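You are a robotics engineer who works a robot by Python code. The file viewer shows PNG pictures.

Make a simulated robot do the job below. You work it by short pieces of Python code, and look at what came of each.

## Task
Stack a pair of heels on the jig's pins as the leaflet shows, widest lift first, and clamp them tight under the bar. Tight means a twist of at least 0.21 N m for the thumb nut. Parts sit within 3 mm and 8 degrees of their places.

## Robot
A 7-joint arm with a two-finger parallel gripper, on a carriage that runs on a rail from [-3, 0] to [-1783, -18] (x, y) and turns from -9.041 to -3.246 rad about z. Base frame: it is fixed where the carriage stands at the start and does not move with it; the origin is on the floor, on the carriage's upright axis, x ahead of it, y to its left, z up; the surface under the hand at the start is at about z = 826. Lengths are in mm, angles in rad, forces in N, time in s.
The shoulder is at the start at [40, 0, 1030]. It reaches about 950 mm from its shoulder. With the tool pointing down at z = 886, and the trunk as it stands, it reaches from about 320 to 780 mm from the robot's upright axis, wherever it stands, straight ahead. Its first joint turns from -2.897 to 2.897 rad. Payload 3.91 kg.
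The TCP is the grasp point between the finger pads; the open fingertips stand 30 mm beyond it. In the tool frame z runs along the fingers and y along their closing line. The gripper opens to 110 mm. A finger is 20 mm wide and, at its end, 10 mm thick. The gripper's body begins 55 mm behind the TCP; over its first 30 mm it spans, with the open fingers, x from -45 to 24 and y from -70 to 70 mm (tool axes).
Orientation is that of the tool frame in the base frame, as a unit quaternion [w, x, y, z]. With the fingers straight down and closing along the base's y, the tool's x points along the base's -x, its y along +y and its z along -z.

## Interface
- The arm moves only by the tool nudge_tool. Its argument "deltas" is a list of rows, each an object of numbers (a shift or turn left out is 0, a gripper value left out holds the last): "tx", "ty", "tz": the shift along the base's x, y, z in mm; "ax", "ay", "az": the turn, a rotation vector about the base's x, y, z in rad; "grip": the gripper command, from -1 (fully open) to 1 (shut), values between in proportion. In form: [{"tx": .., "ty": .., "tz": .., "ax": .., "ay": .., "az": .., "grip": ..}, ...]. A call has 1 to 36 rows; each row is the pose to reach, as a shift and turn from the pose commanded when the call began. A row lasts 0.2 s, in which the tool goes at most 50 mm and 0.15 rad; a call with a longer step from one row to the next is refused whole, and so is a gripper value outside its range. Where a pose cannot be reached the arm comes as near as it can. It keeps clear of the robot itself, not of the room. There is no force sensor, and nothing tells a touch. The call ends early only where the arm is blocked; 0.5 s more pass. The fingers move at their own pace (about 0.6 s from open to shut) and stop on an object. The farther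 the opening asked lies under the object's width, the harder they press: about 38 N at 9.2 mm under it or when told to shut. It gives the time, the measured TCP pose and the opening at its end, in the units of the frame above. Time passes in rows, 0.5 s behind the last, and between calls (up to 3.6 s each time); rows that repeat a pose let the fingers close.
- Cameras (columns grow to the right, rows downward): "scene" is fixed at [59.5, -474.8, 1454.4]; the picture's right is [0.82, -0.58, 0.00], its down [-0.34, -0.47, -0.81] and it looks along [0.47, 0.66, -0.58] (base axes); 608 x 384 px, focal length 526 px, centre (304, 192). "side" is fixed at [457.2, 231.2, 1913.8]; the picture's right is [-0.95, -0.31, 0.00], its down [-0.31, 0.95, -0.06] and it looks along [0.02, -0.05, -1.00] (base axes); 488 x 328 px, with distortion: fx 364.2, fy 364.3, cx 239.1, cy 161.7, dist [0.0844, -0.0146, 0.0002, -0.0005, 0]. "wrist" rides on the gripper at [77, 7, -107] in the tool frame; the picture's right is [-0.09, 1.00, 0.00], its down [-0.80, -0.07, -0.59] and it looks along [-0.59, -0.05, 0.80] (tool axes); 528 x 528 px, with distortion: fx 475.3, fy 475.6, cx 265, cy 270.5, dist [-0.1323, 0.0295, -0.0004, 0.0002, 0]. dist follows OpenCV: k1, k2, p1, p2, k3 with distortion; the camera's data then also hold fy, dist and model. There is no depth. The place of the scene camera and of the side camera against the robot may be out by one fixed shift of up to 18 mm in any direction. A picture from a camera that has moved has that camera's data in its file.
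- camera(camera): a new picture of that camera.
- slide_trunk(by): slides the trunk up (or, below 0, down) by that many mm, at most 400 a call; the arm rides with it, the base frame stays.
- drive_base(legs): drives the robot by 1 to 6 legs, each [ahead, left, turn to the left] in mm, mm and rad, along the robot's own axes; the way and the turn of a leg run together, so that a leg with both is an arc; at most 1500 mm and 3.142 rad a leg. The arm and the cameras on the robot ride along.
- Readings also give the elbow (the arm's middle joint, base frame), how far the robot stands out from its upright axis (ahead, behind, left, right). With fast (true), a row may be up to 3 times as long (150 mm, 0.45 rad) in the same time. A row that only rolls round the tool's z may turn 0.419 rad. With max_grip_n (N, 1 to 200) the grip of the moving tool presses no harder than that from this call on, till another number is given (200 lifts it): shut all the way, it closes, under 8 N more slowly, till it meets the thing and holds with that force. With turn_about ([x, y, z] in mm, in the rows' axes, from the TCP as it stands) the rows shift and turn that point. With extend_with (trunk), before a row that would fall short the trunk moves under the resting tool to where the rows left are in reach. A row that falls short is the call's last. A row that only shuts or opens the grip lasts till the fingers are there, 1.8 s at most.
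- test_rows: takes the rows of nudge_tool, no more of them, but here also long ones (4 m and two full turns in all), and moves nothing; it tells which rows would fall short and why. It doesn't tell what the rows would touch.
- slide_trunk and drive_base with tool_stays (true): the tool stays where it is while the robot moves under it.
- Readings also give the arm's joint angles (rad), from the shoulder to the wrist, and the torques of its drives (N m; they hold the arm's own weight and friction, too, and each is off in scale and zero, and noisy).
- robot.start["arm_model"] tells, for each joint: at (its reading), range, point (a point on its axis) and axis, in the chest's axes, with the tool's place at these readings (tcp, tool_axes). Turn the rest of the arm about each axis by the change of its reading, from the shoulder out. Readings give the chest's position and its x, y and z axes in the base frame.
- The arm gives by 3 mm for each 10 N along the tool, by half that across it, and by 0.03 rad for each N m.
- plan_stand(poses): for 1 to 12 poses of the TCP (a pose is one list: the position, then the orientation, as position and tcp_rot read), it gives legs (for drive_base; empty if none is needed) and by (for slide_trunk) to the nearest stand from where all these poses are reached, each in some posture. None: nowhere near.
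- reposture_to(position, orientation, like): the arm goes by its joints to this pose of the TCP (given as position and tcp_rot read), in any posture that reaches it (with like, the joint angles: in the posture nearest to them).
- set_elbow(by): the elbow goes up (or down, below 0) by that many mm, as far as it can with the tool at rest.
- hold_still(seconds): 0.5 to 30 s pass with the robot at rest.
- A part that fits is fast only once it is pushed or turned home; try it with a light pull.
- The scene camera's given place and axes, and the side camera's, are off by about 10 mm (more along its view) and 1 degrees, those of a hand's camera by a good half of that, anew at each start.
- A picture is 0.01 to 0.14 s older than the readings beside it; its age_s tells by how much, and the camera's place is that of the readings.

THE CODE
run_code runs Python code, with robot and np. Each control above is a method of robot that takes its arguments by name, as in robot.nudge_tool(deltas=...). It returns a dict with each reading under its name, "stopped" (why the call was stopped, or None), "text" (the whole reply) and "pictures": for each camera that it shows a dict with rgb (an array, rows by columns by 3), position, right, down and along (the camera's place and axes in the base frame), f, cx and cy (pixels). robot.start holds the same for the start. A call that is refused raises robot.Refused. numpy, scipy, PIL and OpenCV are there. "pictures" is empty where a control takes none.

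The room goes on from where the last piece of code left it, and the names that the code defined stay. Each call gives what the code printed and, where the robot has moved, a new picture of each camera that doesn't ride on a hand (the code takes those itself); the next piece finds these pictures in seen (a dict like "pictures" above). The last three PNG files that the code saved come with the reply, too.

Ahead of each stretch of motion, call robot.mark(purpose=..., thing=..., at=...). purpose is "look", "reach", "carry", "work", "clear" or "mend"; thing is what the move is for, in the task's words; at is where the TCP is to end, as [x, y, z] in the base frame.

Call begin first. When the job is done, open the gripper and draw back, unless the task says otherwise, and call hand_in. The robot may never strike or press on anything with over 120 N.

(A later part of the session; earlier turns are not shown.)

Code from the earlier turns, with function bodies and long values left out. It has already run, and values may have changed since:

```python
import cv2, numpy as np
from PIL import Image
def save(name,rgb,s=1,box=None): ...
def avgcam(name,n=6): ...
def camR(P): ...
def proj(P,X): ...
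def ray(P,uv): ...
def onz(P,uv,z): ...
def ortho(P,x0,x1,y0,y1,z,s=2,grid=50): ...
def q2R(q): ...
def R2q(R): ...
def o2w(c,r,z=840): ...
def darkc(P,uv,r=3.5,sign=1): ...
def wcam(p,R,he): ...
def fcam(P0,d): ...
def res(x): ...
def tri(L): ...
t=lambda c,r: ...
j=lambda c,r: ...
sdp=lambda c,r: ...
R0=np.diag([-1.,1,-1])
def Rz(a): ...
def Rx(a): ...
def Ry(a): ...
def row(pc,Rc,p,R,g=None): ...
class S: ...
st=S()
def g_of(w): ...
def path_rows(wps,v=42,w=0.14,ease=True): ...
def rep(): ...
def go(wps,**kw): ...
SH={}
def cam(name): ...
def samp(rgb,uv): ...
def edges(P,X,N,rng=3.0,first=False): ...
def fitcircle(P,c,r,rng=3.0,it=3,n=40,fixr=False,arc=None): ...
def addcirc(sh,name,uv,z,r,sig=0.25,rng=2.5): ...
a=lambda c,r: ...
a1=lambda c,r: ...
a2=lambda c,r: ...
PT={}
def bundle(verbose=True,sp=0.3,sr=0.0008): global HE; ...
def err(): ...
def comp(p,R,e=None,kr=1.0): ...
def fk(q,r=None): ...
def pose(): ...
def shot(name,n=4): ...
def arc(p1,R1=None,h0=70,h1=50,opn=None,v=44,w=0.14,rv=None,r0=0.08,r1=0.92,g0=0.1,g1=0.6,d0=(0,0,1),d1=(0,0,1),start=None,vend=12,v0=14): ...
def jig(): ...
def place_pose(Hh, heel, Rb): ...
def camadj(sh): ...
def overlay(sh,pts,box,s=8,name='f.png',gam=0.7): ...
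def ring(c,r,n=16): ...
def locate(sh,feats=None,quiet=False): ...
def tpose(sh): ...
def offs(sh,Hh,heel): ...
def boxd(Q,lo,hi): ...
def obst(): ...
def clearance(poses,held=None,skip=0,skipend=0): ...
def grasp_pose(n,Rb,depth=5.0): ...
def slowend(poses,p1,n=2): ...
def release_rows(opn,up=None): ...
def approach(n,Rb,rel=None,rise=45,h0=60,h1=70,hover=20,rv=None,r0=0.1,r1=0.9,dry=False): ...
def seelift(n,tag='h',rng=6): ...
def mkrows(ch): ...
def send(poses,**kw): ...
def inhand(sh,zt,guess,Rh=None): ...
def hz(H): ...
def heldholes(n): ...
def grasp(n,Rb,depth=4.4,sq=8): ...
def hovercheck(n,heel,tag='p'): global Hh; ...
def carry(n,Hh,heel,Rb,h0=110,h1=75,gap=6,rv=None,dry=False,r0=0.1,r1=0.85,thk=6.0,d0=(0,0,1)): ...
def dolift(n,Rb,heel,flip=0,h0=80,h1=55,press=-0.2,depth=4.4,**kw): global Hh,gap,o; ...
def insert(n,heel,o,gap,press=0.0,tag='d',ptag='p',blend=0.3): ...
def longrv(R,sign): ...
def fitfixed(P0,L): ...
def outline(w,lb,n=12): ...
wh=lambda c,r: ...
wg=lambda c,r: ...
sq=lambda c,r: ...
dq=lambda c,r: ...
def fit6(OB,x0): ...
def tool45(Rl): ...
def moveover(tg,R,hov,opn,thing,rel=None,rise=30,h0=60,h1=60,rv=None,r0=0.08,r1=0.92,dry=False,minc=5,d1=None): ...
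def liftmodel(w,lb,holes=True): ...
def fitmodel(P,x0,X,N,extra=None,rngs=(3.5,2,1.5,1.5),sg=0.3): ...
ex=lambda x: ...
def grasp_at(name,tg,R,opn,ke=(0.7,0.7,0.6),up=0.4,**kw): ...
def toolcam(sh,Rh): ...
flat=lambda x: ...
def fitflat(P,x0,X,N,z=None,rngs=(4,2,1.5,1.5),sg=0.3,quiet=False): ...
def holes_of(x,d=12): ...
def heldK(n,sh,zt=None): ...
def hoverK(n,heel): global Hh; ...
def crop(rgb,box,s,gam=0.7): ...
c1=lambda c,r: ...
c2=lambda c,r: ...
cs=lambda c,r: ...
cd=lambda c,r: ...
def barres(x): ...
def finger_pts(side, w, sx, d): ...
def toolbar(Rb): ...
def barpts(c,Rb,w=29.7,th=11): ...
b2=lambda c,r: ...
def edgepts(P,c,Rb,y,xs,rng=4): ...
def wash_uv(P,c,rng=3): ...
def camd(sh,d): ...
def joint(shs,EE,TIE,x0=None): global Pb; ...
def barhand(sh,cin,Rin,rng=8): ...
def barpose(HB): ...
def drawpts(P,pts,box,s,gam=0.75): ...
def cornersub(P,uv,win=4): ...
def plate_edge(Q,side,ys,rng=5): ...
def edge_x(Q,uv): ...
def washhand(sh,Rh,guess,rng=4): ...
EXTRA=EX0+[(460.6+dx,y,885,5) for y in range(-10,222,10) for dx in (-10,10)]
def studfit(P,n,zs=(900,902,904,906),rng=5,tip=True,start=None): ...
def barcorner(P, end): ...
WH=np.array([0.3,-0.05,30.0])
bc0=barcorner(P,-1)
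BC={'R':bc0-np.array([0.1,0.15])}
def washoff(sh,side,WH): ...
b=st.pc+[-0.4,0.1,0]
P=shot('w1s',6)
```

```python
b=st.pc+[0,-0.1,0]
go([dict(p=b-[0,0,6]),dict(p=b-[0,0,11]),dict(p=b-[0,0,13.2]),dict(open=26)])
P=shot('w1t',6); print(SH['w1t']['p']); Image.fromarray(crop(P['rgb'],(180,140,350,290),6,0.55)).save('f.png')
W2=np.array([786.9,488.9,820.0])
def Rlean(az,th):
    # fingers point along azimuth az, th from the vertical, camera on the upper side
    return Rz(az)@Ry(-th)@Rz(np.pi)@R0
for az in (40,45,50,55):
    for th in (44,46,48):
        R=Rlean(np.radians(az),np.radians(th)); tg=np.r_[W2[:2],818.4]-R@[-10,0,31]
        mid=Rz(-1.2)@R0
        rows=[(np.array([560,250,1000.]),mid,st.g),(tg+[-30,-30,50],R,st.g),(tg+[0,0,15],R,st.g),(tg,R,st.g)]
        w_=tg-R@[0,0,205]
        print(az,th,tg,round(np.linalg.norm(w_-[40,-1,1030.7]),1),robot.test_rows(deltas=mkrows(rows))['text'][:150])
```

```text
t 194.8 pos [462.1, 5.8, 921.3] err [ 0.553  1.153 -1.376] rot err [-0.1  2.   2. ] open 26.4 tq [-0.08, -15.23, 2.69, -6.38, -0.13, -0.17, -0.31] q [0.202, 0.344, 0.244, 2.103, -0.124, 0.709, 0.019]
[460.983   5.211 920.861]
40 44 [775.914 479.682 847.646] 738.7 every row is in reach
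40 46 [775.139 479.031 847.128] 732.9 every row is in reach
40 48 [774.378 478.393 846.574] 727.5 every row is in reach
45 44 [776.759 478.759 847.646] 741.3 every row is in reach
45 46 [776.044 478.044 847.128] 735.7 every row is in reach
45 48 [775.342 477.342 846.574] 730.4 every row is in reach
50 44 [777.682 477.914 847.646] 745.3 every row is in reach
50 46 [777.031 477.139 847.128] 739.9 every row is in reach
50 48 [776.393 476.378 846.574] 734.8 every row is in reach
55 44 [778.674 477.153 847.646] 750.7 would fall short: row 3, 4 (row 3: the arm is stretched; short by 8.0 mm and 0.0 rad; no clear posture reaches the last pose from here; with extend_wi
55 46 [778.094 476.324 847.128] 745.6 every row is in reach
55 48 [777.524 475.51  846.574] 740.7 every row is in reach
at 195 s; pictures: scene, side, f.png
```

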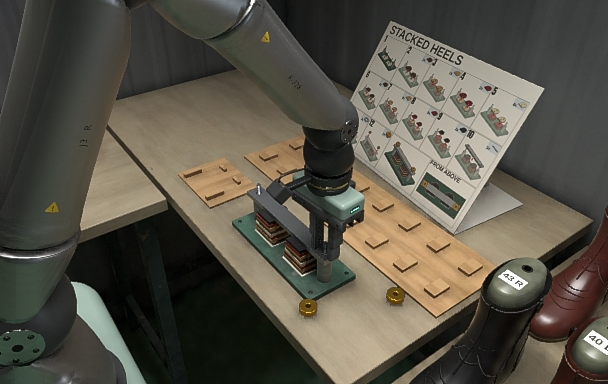

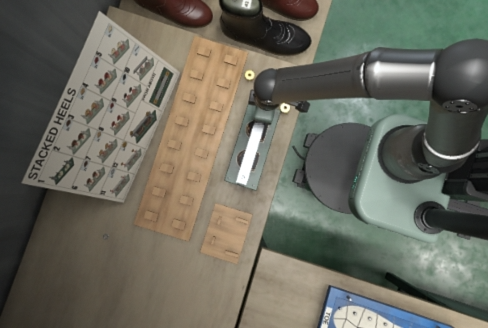

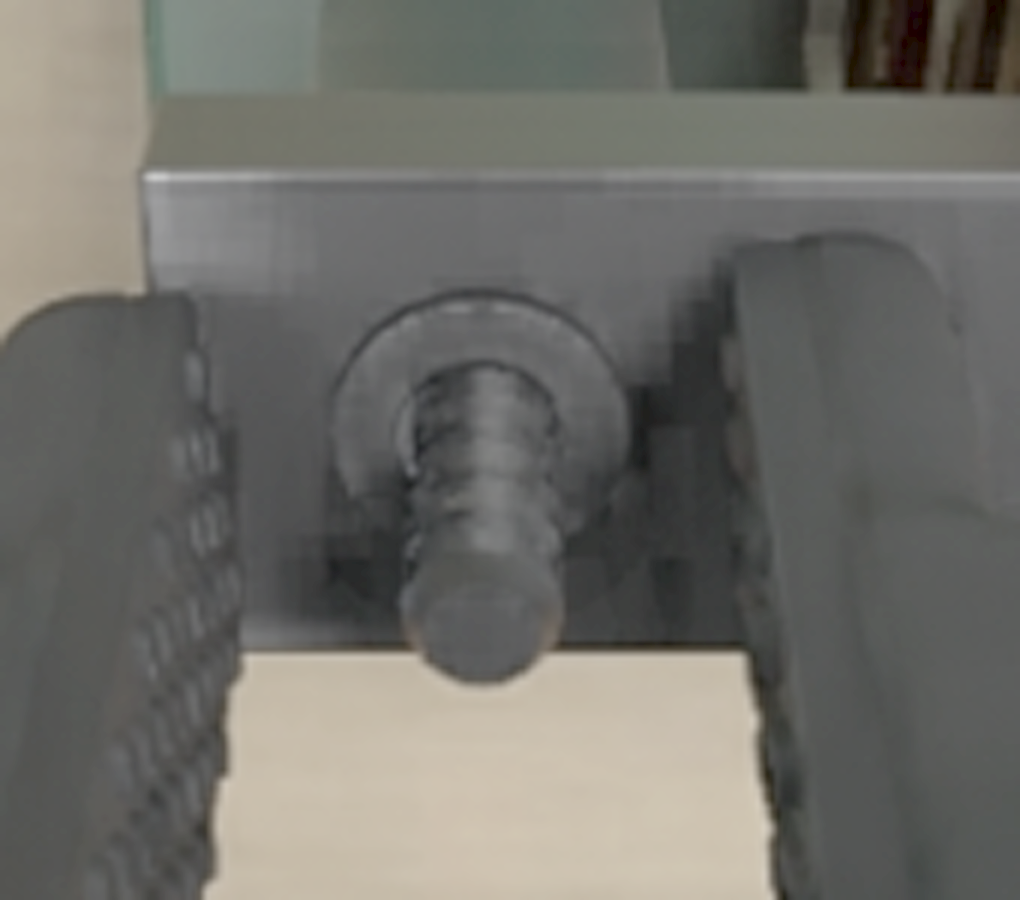

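```python
RF=Rlean(np.radians(45),np.radians(46.5)); APX=np.array([-10,0,31.3]); tgf=np.r_[W2[:2],818.4]-RF@APX
g=st.g; rows=[(st.pc+[0,0,14],st.Rc.copy(),g),(st.pc+[0,0,34],st.Rc.copy(),g)]
rows+=slowend(arc(tgf+[-3,-3,31],RF,h0=75,h1=130,opn=26,start=rows[-1],v0=25,d1=(-0.6,-0.3,0.74),w=0.147,r0=0.03,r1=0.88),tgf+[0,0,24],1)
print(clearance(rows)); print(robot.test_rows(deltas=mkrows(rows))['text'])
for p,R,g in rows: print(p,R[:,2],round(np.linalg.norm(p-R@[0,0,205]-[40,-1,1030.7])))
```

```text
[6.2, 9.5, 22.3, 37.6, 51.5, 68.8, 72.6, 77.1, 83.0, 89.1, 96.1, 107.9, 117.5, 116.5, 118.5, 122.0, 106.4, 90.3, 75.8, 67.6, 59.2, 42.6, 28.4, 22.5]
every row is in reach
[461.547   4.647 936.676] [-0. -0. -1.] 436
[461.547   4.647 956.676] [-0. -0. -1.] 441
[470.171  20.433 977.41 ] [-0.009  0.021 -1.   ] 458
[483.459  44.469 985.481] [-0.028  0.076 -0.997] 477
[497.328  69.285 989.267] [-0.04   0.133 -0.99 ] 495
[511.412  94.226 990.859] [-0.044  0.191 -0.981] 510
[525.629 119.145 991.021] [-0.04   0.248 -0.968] 523
[539.952 143.988 990.121] [-0.029  0.303 -0.953] 535
[554.375 168.727 988.362] [-0.01   0.356 -0.935] 546
[568.896 193.345 985.864] [ 0.016  0.404 -0.915] 556
[583.522 217.825 982.698] [ 0.048  0.448 -0.893] 565
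[598.258 242.147 978.904] [ 0.086  0.486 -0.87 ] 573
[613.117 266.292 974.497] [ 0.129  0.518 -0.846] 582
[628.112 290.231 969.471] [ 0.176  0.543 -0.821] 590
[643.26  313.928 963.802] [ 0.227  0.56  -0.797] 600
[658.583 337.335 957.442] [ 0.28   0.569 -0.774] 609
[674.109 360.384 950.313] [ 0.334  0.57  -0.751] 621
[689.875 382.974 942.298] [ 0.388  0.562 -0.73 ] 633
[705.929 404.948 933.218] [ 0.441  0.547 -0.711] 648
[722.333 426.046 922.791] [ 0.492  0.525 -0.695] 664
[743.341 450.287 907.204] [ 0.513  0.513 -0.688] 691
[761.923 467.652 890.282] [ 0.513  0.513 -0.688] 716
[772.713 474.713 878.199] [ 0.513  0.513 -0.688] 729
[775.713 477.713 871.199] [ 0.513  0.513 -0.688] 733
at 195 s; pictures: scene, side
```

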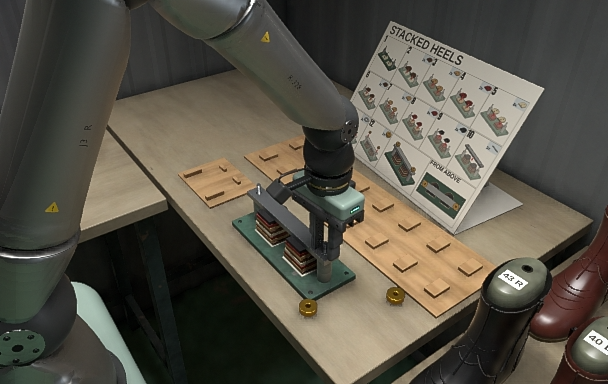

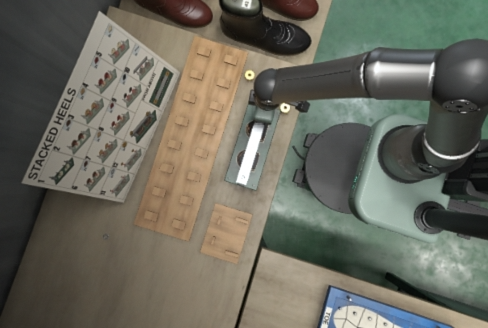

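```python
EXTRA=EXTRA+[(770.5+(z-821)*0.578,380-(z-821)*0.042,z,0.5) for z in np.arange(820,1080,4.)]
sv=(st.pc,st.Rc)
for az in (37,40,43,45):
    R=Rlean(np.radians(az),np.radians(46)); tg=np.r_[W2[:2],818.4]-R@APX
    st.pc,st.Rc=tg+[0,0,10],R; cl=clearance([(tg,R,st.g)]); st.pc,st.Rc=sv
    print(az,cl,robot.test_rows(deltas=mkrows([(np.array([560,250,1000.]),Rz(-1.2)@R0,st.g),(tg+[-30,-30,50],R,st.g),(tg,R,st.g),(tg-[0,0,3],R,st.g)]))['text'][:120])
```

```text
37 [24.1] every row is in reach
40 [19.4] every row is in reach
43 [14.5] every row is in reach
45 [11.2] every row is in reach
at 195 s; pictures: scene, side
```

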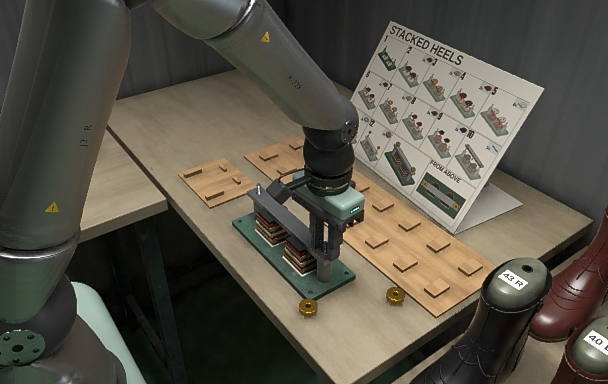

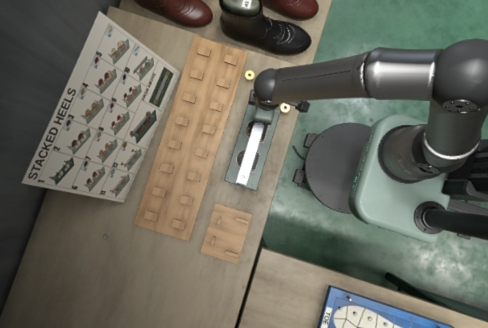

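```python
RF=Rlean(np.radians(40),np.radians(45.5)); tgf=np.r_[W2[:2],818.4]-RF@APX
g=st.g; rows=[(st.pc+[0,0,14],st.Rc.copy(),g),(st.pc+[0,0,34],st.Rc.copy(),g)]
rows+=slowend(arc(tgf+[-3,-3,24],RF,h0=75,h1=130,opn=26,start=rows[-1],v0=25,d1=(-0.6,-0.3,0.74),w=0.147,r0=0.03,r1=0.88),tgf+[0,0,17],1)
cl=clearance(rows); print(cl); t_=robot.test_rows(deltas=mkrows(rows))['text']; print(t_); assert t_.startswith('every') and min(cl)>5
robot.mark(purpose='reach',thing='second washer',at=[float(v) for v in tgf])
send(rows); rep(); P=shot('w2h',8); print(SH['w2h']['p']-st.pc); save('a.png',P['rgb'],2.2)
```

```text
[6.2, 9.5, 22.3, 37.4, 51.2, 67.6, 71.0, 75.3, 81.0, 87.5, 94.9, 106.0, 111.6, 110.4, 113.4, 120.2, 104.7, 88.9, 74.2, 66.1, 58.5, 46.5, 32.8, 27.6]
every row is in reach
t 200.1 pos [776.0, 478.9, 862.4] err [ 0.832 -0.155 -2.071] rot err [ 4.5 -2.   0.5] open 26.4 tq [0.42, -29.64, 0.07, -8.62, 0.24, -0.89, -0.33] q [-0.653, 1.346, -0.374, 0.565, 0.752, 0.515, 2.639]
[ 0.097 -0.385 -1.822]
at 200 s; pictures: scene, side, a.png
```

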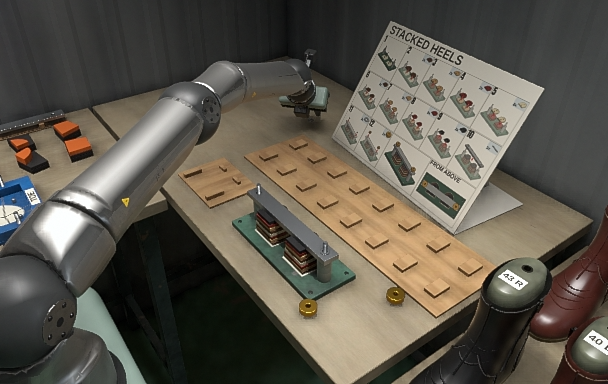

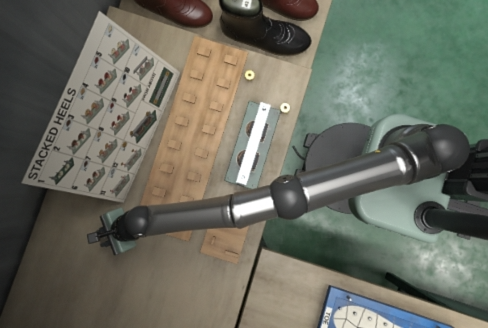

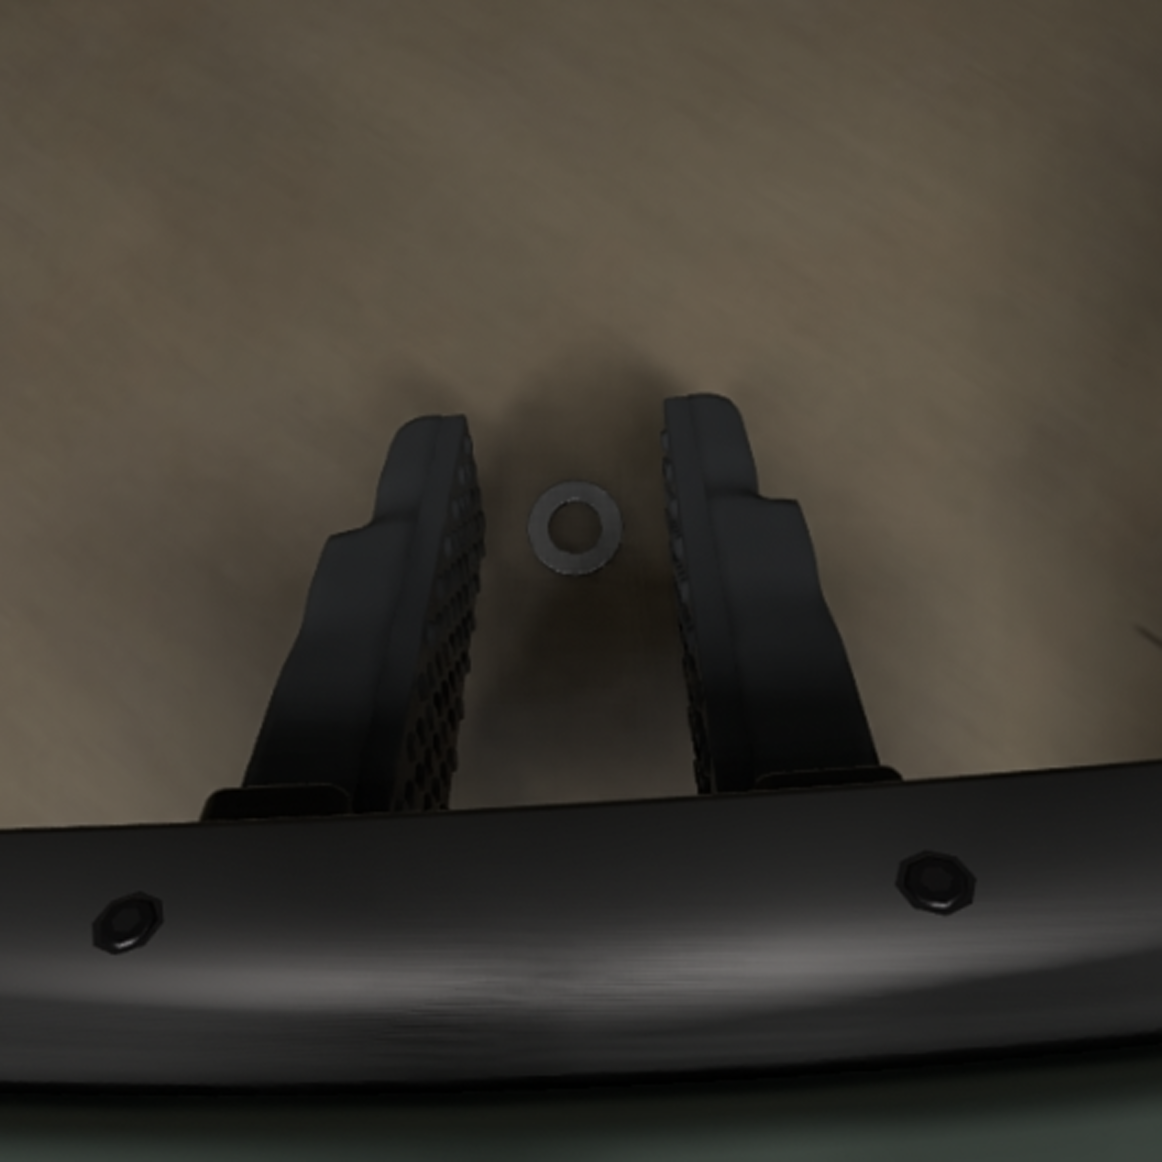

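```python
er=np.array([np.cos(np.radians(40)),np.sin(np.radians(40)),0]); et=np.array([-er[1],er[0],0])
def w2off(sh,z=820.0,guess=None):
    P=cam(sh); g=W2.copy() if guess is None else np.array(guess,float); g[2]=z
    c,r,e=fitcircle(P,g,7.85,rng=7,it=4); c2_,r2,e2=fitcircle(P,c,4.5,rng=1.5); s_=SH[sh]; ap=s_['p']+s_['R']@APX; d=ap-(c+c2_)/2
    print('  washer',c,round(r,2),round(e,3),c2_-c,round(r2,2),'| apex-washer radial %.2f lateral %.2f, apex z %.2f'%(d@er,d@et,ap[2])); return (c+c2_)/2,d
cW,d=w2off('w2h')
s_=SH['w2h']; overlay('w2h',ring(cW,7.9)+ring(cW,4.5)+[s_['p']+s_['R']@np.array([x,y,z]) for x,z in ((-10,31.3),(10,31.3),(-9.75,30),(9.75,30)) for y in (-13.2,13.2)],(180,160,350,300),s=8,gam=0.45)
```

```text
washer [787.052 489.211 820.   ] 6.2 0.035 [-0.491  0.322  0.   ] 4.84 | apex-washer radial -0.31 lateral -0.77, apex z 833.63
at 200 s; pictures: f.png
```

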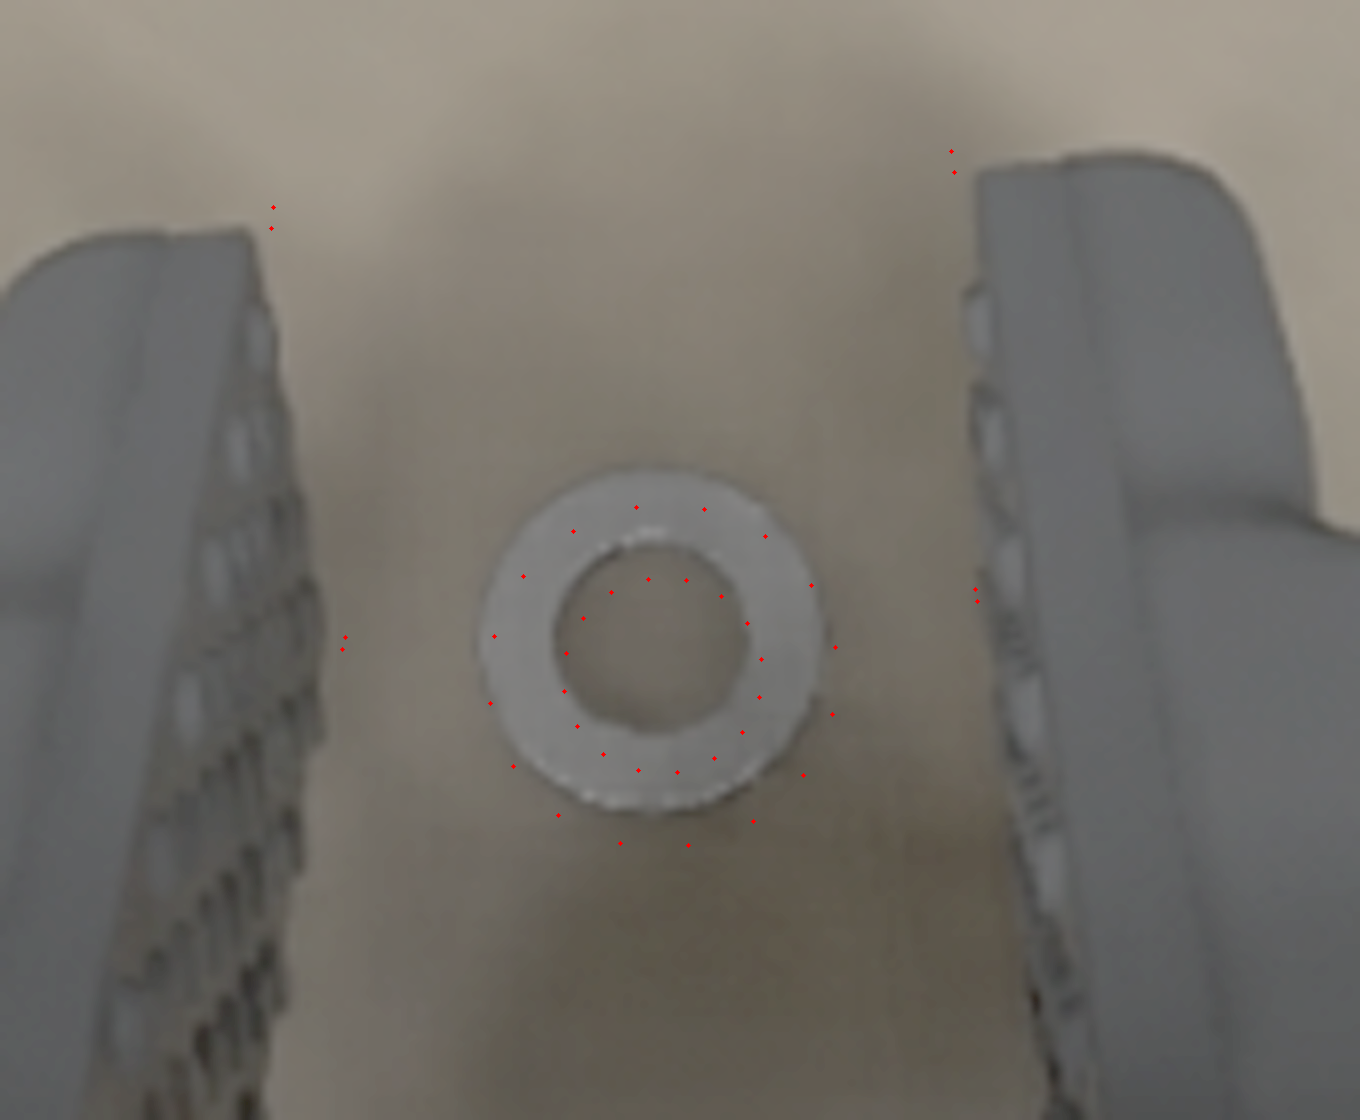

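```python
def w2off(sh,z=820.0,uv=None,guess=None):
    P=cam(sh)
    if uv is None:
        # coarse search for the ring's centre
        g=np.array(guess,float); g[2]=z; im=ortho(P,g[0]-15,g[0]+15,g[1]-15,g[1]+15,z,4,grid=0).astype(np.float32); im=im[...,2]/(im[...,0]+3)
        Y,X=np.mgrid[-40:41,-40:41]/4.; r=np.hypot(X,Y); T=((r>4.6)&(r<7.8)).astype(np.float32)
        m=cv2.matchTemplate(im,T,cv2.TM_CCOEFF_NORMED); i,j=np.unravel_index(m.argmax(),m.shape); g=np.array([g[0]+15-(i+40.5)/4,g[1]+15-(j+40.5)/4,z])
    else: g=onz(P,np.array(uv),z)
    c,r,e=fitcircle(P,g,7.9,rng=2.5,it=3); c2_,r2,e2=fitcircle(P,c,4.5,rng=1.5); s_=SH[sh]; ap=s_['p']+s_['R']@APX; d=ap-(c+c2_)/2
    print('  washer',c,round(r,2),round(e,3),c2_-c,round(r2,2),'| apex-washer radial %.2f lateral %.2f, apex z %.2f'%(d@er,d@et,ap[2])); return (c+c2_)/2,d
cW,d=w2off('w2h',uv=(180+652/8-.5,160+638/8-.5)); w2off('w2h',guess=W2)
```

```text
washer [787.837 490.778 820.   ] 7.76 0.048 [0.051 0.06  0.   ] 4.51 | apex-washer radial -2.04 lateral -1.20, apex z 833.63
  washer [787.837 490.778 820.   ] 7.76 0.047 [0.052 0.06  0.   ] 4.51 | apex-washer radial -2.04 lateral -1.20, apex z 833.63
at 200 s; pictures: none, as the robot has not moved
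```

```python
b=st.pc+2.0*er+0.9*et
go([dict(p=b-[0,0,7]),dict(p=b-[0,0,11.5]),dict(p=b-[0,0,13.5])])
P=shot('w2i',8); cW,d=w2off('w2i',guess=cW); print(SH['w2i']['p']-st.pc)
```

```text
t 201.0 pos [776.0, 479.5, 848.1] err [-0.121 -1.53  -2.871] rot err [ 3.4 -4.4 -0.5] open 26.4 tq [0.26, -29.64, 0.21, -8.84, 0.15, -0.9, -0.33] q [-0.648, 1.386, -0.379, 0.522, 0.749, 0.515, 2.655]
  washer [787.015 489.966 820.   ] 7.78 0.032 [0.053 0.046 0.   ] 4.5 | apex-washer radial 0.58 lateral -0.44, apex z 819.68
[-0.193 -0.932 -2.293]
at 201 s; pictures: scene, side
```

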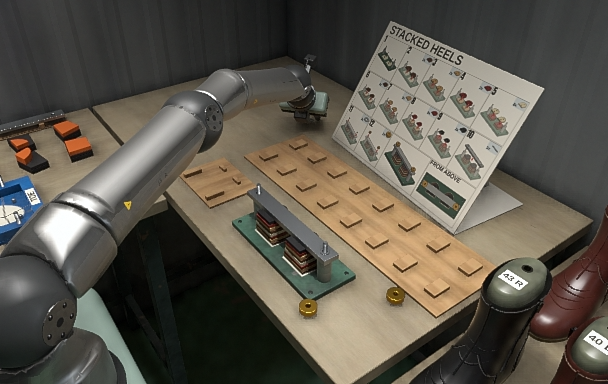

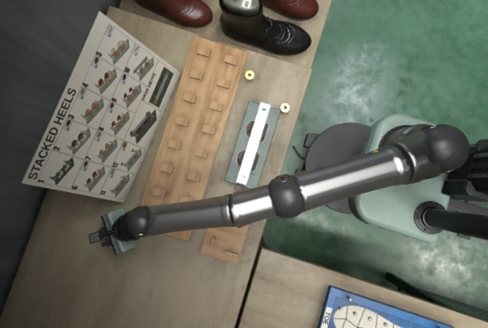

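```python
go([dict(p=st.pc+[0,0,-2.6]-0.2*er+0.2*et,n=2)])
P=shot('w2j',8); cW,d=w2off('w2j',guess=cW); print(SH['w2j']['p']-st.pc); Image.fromarray(crop(P['rgb'],(180,160,350,300),6,0.45)).save('f.png')
```

```text
t 201.9 pos [776.2, 481.5, 848.1] err [ 0.361  0.445 -0.271] rot err [ 3.6 -5.1  0.1] open 26.4 tq [-0.08, -28.37, 0.37, -7.49, 0.09, -0.63, -0.37] q [-0.648, 1.388, -0.377, 0.522, 0.75, 0.511, 2.653]
  washer [787.554 490.799 820.   ] 7.79 0.031 [0.036 0.044 0.   ] 4.49 | apex-washer radial 0.60 lateral -0.51, apex z 818.76
[ 0.647 -0.187 -0.636]
at 202 s; pictures: scene, side, f.png
```

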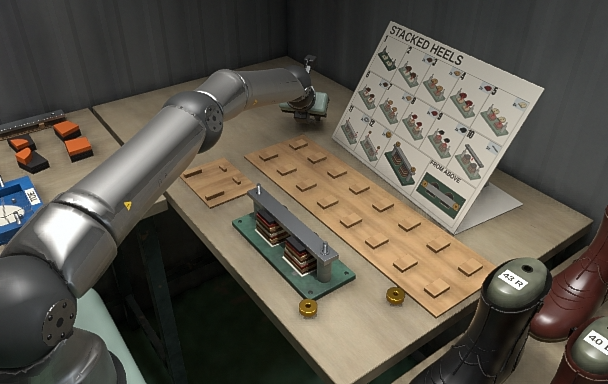

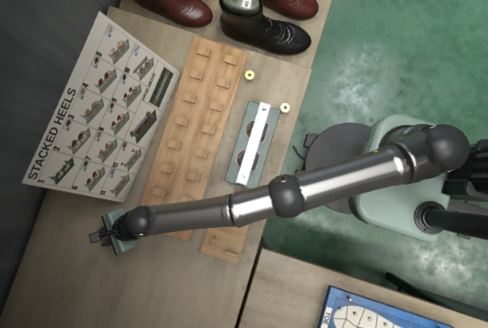

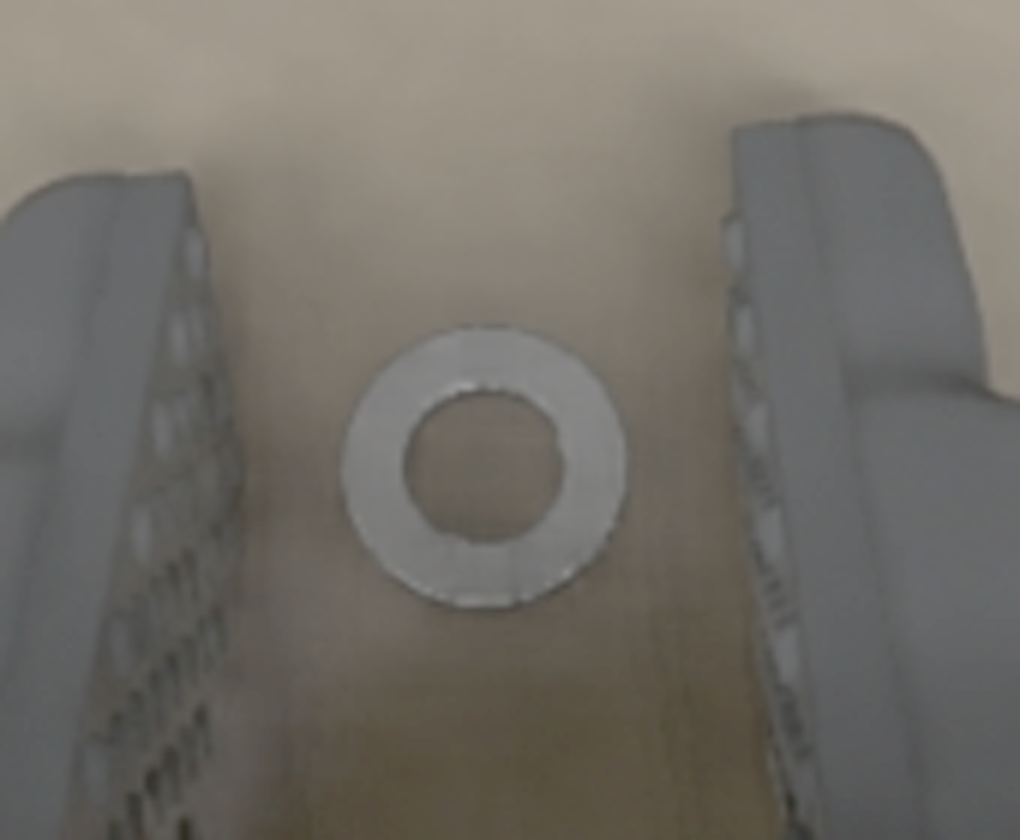

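```python
go([dict(p=st.pc+[0,0,-0.6],open=20),dict(open=15.5),dict(open=11.5)])
P=shot('w2g',8); cW2,d=w2off('w2g',guess=cW); Image.fromarray(crop(P['rgb'],(180,160,350,300),6,0.45)).save('f.png')
```

```text
t 203.0 pos [777.2, 481.1, 847.9] err [1.361 0.045 0.129] rot err [ 3.4 -4.4 -0.5] open 14.0 tq [-0.34, -27.93, 0.4, -7.36, 0.06, -0.55, -0.32] q [-0.646, 1.395, -0.382, 0.506, 0.747, 0.522, 2.662]
  washer [788.699 490.491 820.   ] 7.82 0.062 [0.012 0.109 0.   ] 4.47 | apex-washer radial 0.19 lateral -0.03, apex z 818.72
at 203 s; pictures: scene, side, f.png
```

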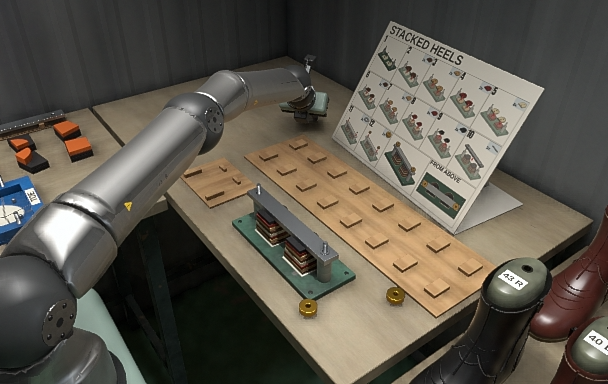

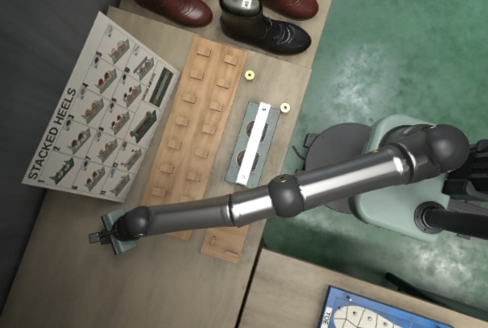

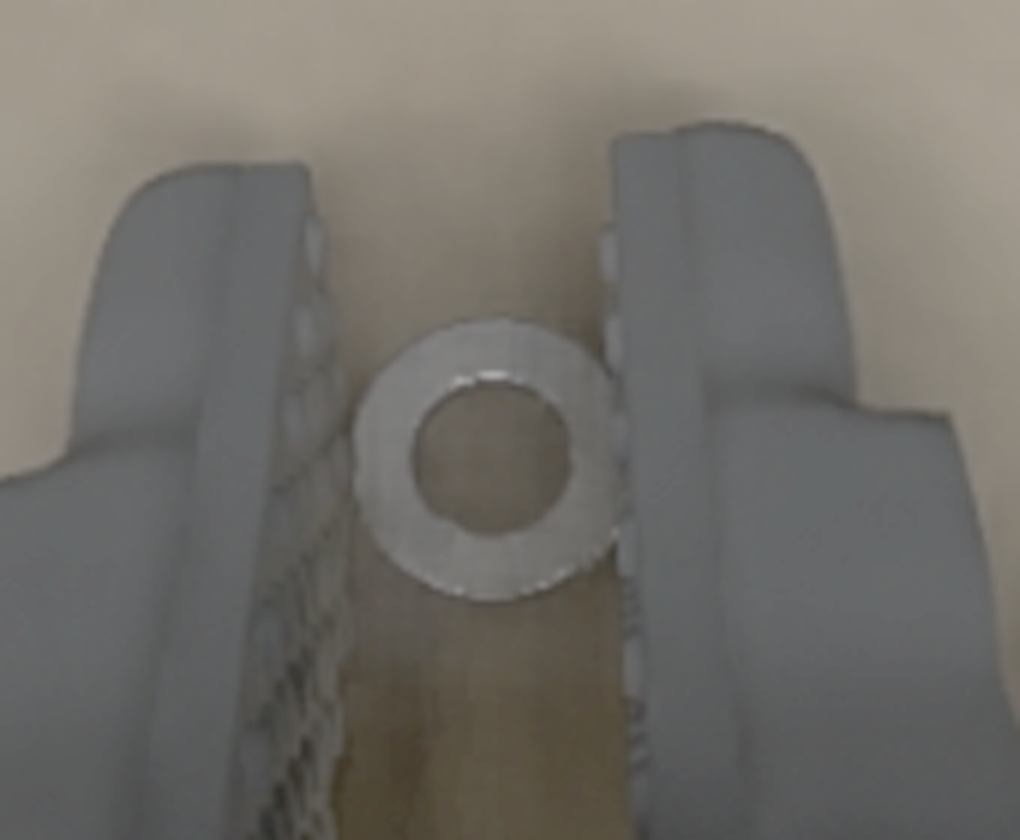

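```python
robot.mark(purpose='carry',thing='second washer',at=[459.7,189,919])
go([dict(p=st.pc+[0,0,5]),dict(p=st.pc+[-12,-2,15])])
P=shot('w2u',8); st.Rh=SH['w2g']['R']; WH2=st.Rh.T@(cW2-SH['w2g']['p']); print(WH2); washhand('w2u',st.Rh,WH2,rng=3); Image.fromarray(crop(P['rgb'],(180,160,350,300),6,0.45)).save('f.png')
```

```text
t 203.9 pos [763.8, 480.1, 861.7] err [-0.039  1.045 -1.071] rot err [ 3.4 -4.4 -0.5] open 14.0 tq [0.33, -28.86, -0.77, -9.07, -0.01, -0.71, -0.25] q [-0.67, 1.299, -0.342, 0.672, 0.764, 0.463, 2.59]
[-9.219 -0.032 30.272]
  wash [-9.219  0.103 30.271] 7.93 0.061 [-9.181 -0.046 30.311] 4.47 0.044
at 204 s; pictures: scene, side, f.png
```

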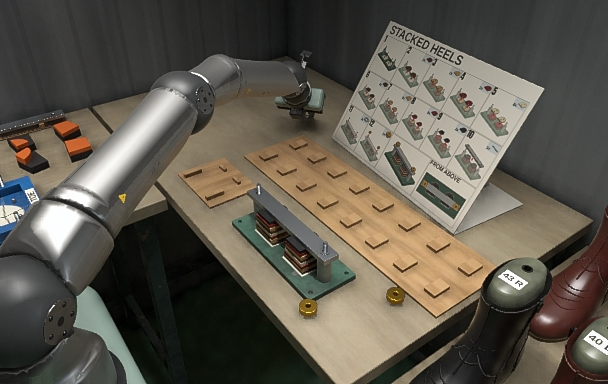

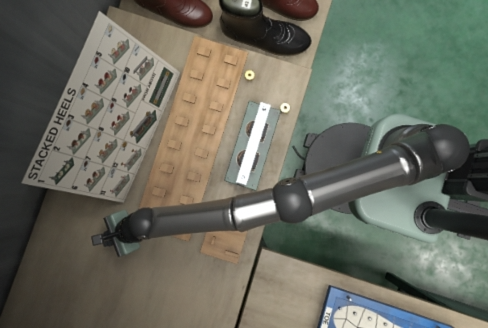

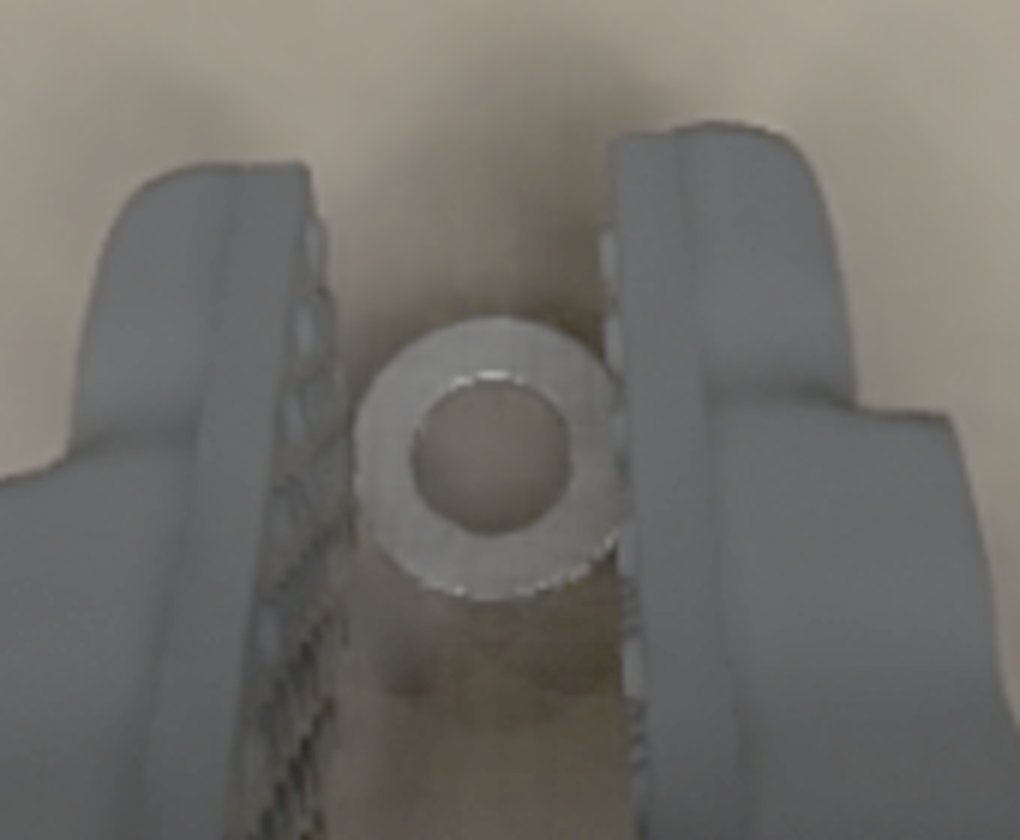

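```python
WH2=np.array([-9.2,0.0,30.28]); RW2=Rz(np.radians(50))@st.Rh
tgt=PT['studL']+[0,0,1.6+6]-RW2@WH2; print(tgt)
rows=slowend(arc(tgt+[0,0,8],RW2,h0=110,h1=75,d0=(-0.65,-0.15,0.74),r0=0.03,r1=0.75,v=38,w=0.12),tgt,2)
cl=clearance(rows,held=([-15,-7,24],[-3,7,32])); print(cl); t_=robot.test_rows(deltas=mkrows(rows))['text']; print(t_); assert t_.startswith('every') and min(cl[:-3])>8
send(rows); rep(); P=shot('w2p',8); WHn=washhand('w2p',st.Rh,WH2,rng=2.5); save('a.png',P['rgb'],2); Image.fromarray(crop(P['rgb'],(200,170,330,290),9,0.6)).save('f.png')
```

```text
[459.681 189.483 945.594]
[40.3, 58.1, 79.8, 94.4, 113.9, 136.1, 115.2, 93.6, 77.2, 74.2, 67.5, 44.6, 24.8, 9.6, 5.7, 2.0]
every row is in reach
t 207.3 pos [460.6, 188.8, 945.5] err [ 0.919 -0.683 -0.094] rot err [ 0.2 -3.1 -5.8] open 14.0 tq [-0.48, -15.61, 3.93, -6.32, 0.35, 0.4, -0.28] q [0.332, 0.459, 0.508, 2.128, 0.942, 0.735, 0.932]
  wash [-9.231 -0.121 30.248] 7.73 0.087 [-9.146 -0.035 30.335] 4.58 0.039
at 207 s; pictures: scene, side, a.png, f.png
```

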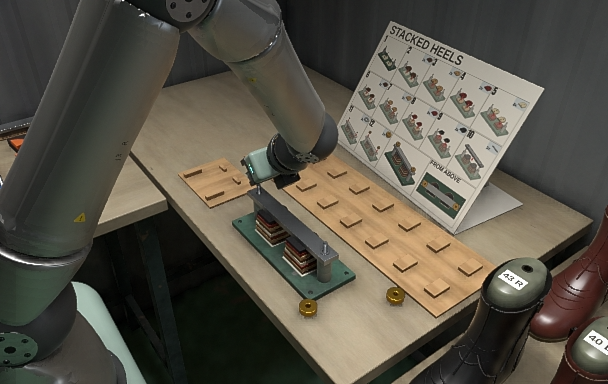

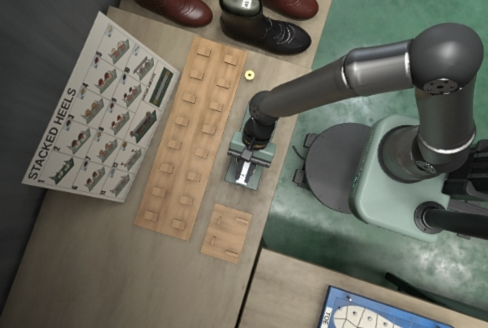

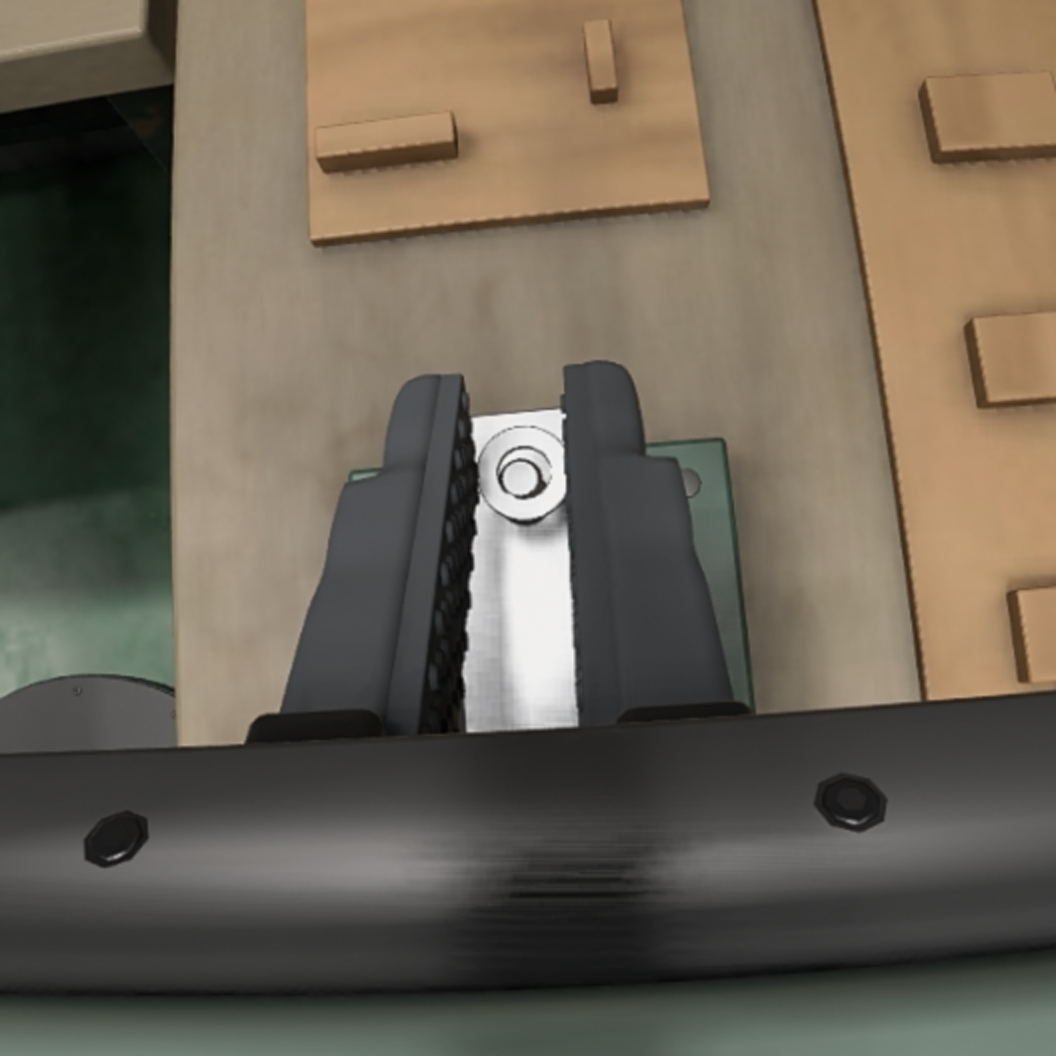

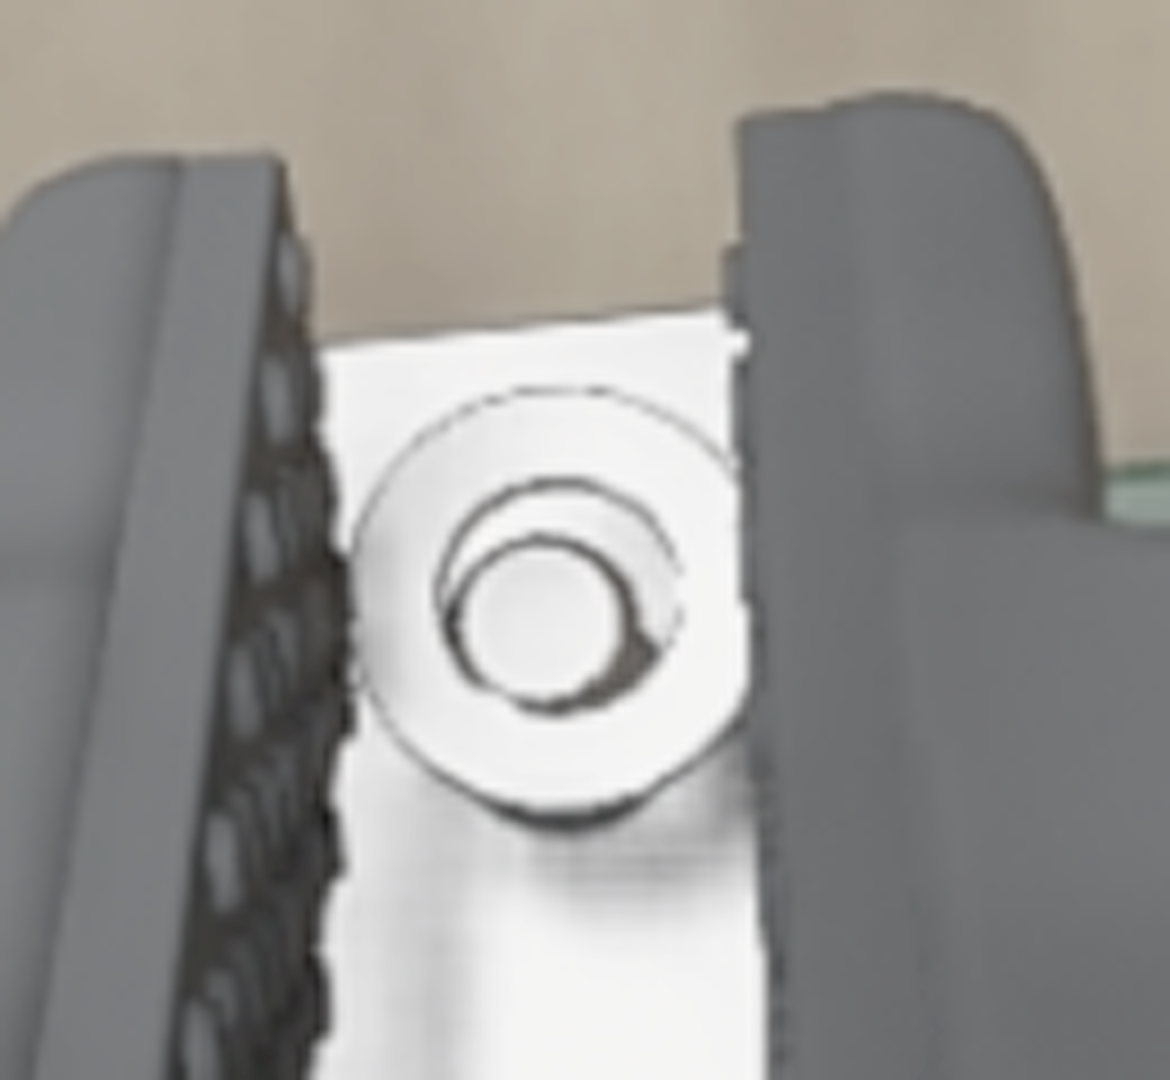

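```python
def w2stud(sh,uv=None):
    P=cam(sh); g=onz(P,np.array(uv),PT['studL'][2]) if uv else PT['studL']
    c,r,e=fitcircle(P,g,2.95,rng=2); s_=SH[sh]; o=s_['p']+s_['R']@WH2-c; print('  stud',c-PT['studL'],round(r,2),round(e,3),'washer-stud',o,'err',s_['p']-(c-PT['studL'])-st.pc); return o
o=w2stud('w2p',(200+541/9-.5,170+622/9-.5))
```

```text
stud [-0.129  0.296  0.   ] 2.98 0.028 washer-stud [ 1.14  -0.795  7.486] err [ 0.947 -0.819 -0.128]
at 207 s; pictures: none, as the robot has not moved
```

```python
go([dict(p=st.pc+[-0.95,0.7,-4],n=2)])
P=shot('w2q',8); Image.fromarray(crop(P['rgb'],(220,195,310,275),9,0.8)).save('f.png'); o=w2stud('w2q',(200+556/9-.5,170+612/9-.5))
```

```text
t 208.1 pos [460.4, 190.5, 941.9] err [1.669 0.317 0.306] rot err [ 0.2 -3.1 -5.8] open 14.0 tq [-0.27, -15.05, 4.32, -5.65, 0.42, 0.31, -0.34] q [0.33, 0.468, 0.51, 2.131, 0.949, 0.724, 0.922]
  stud [0.438 1.405 0.   ] 2.99 0.017 washer-stud [ 0.424 -0.249  3.836] err [ 1.182 -0.957  0.231]
at 208 s; pictures: scene, side, f.png
```

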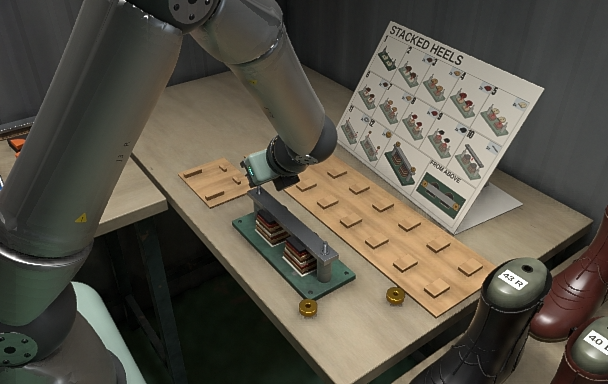

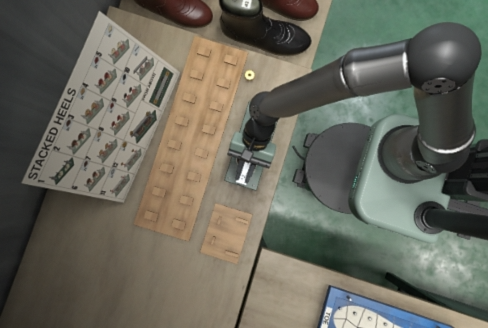

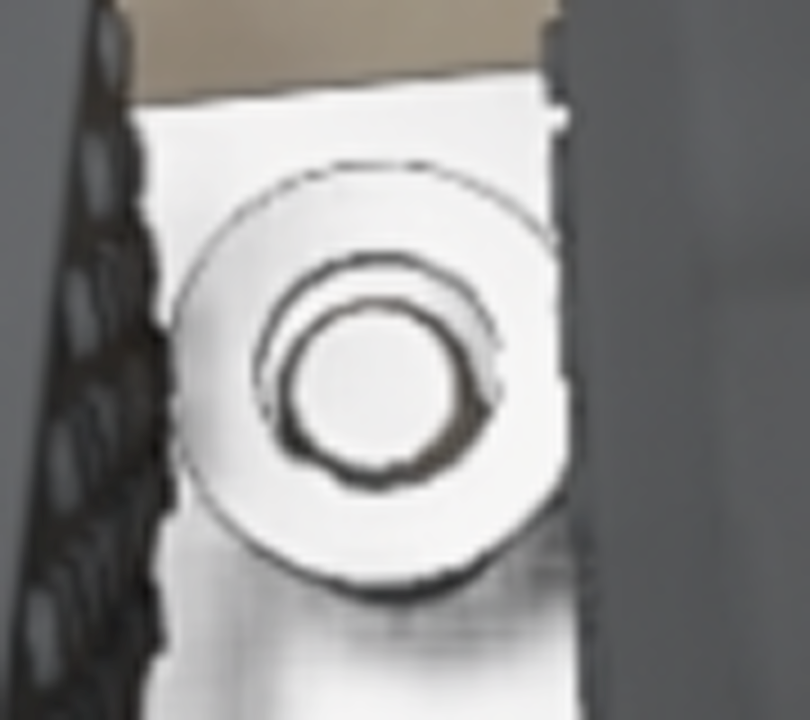

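```python
b=st.pc+[-0.35,0.2,0]
go([dict(p=b-[0,0,2]),dict(p=b-[0,0,4.5]),dict(p=b-[0,0,8.5])])
P=shot('w2r',6); Image.fromarray(crop(P['rgb'],(220,195,310,275),9,0.8)).save('f.png'); print(SH['w2r']['p']+SH['w2r']['R']@WH2-PT['studL'])
```

```text
t 208.9 pos [459.9, 189.9, 933.2] err [ 1.519 -0.483  0.106] rot err [ 0.2 -3.1 -5.8] open 14.1 tq [-0.2, -15.62, 4.51, -5.4, 0.36, 0.44, -0.27] q [0.332, 0.487, 0.51, 2.138, 0.958, 0.707, 0.897]
[ 0.166  0.271 -5.413]
at 209 s; pictures: scene, side, f.png
```

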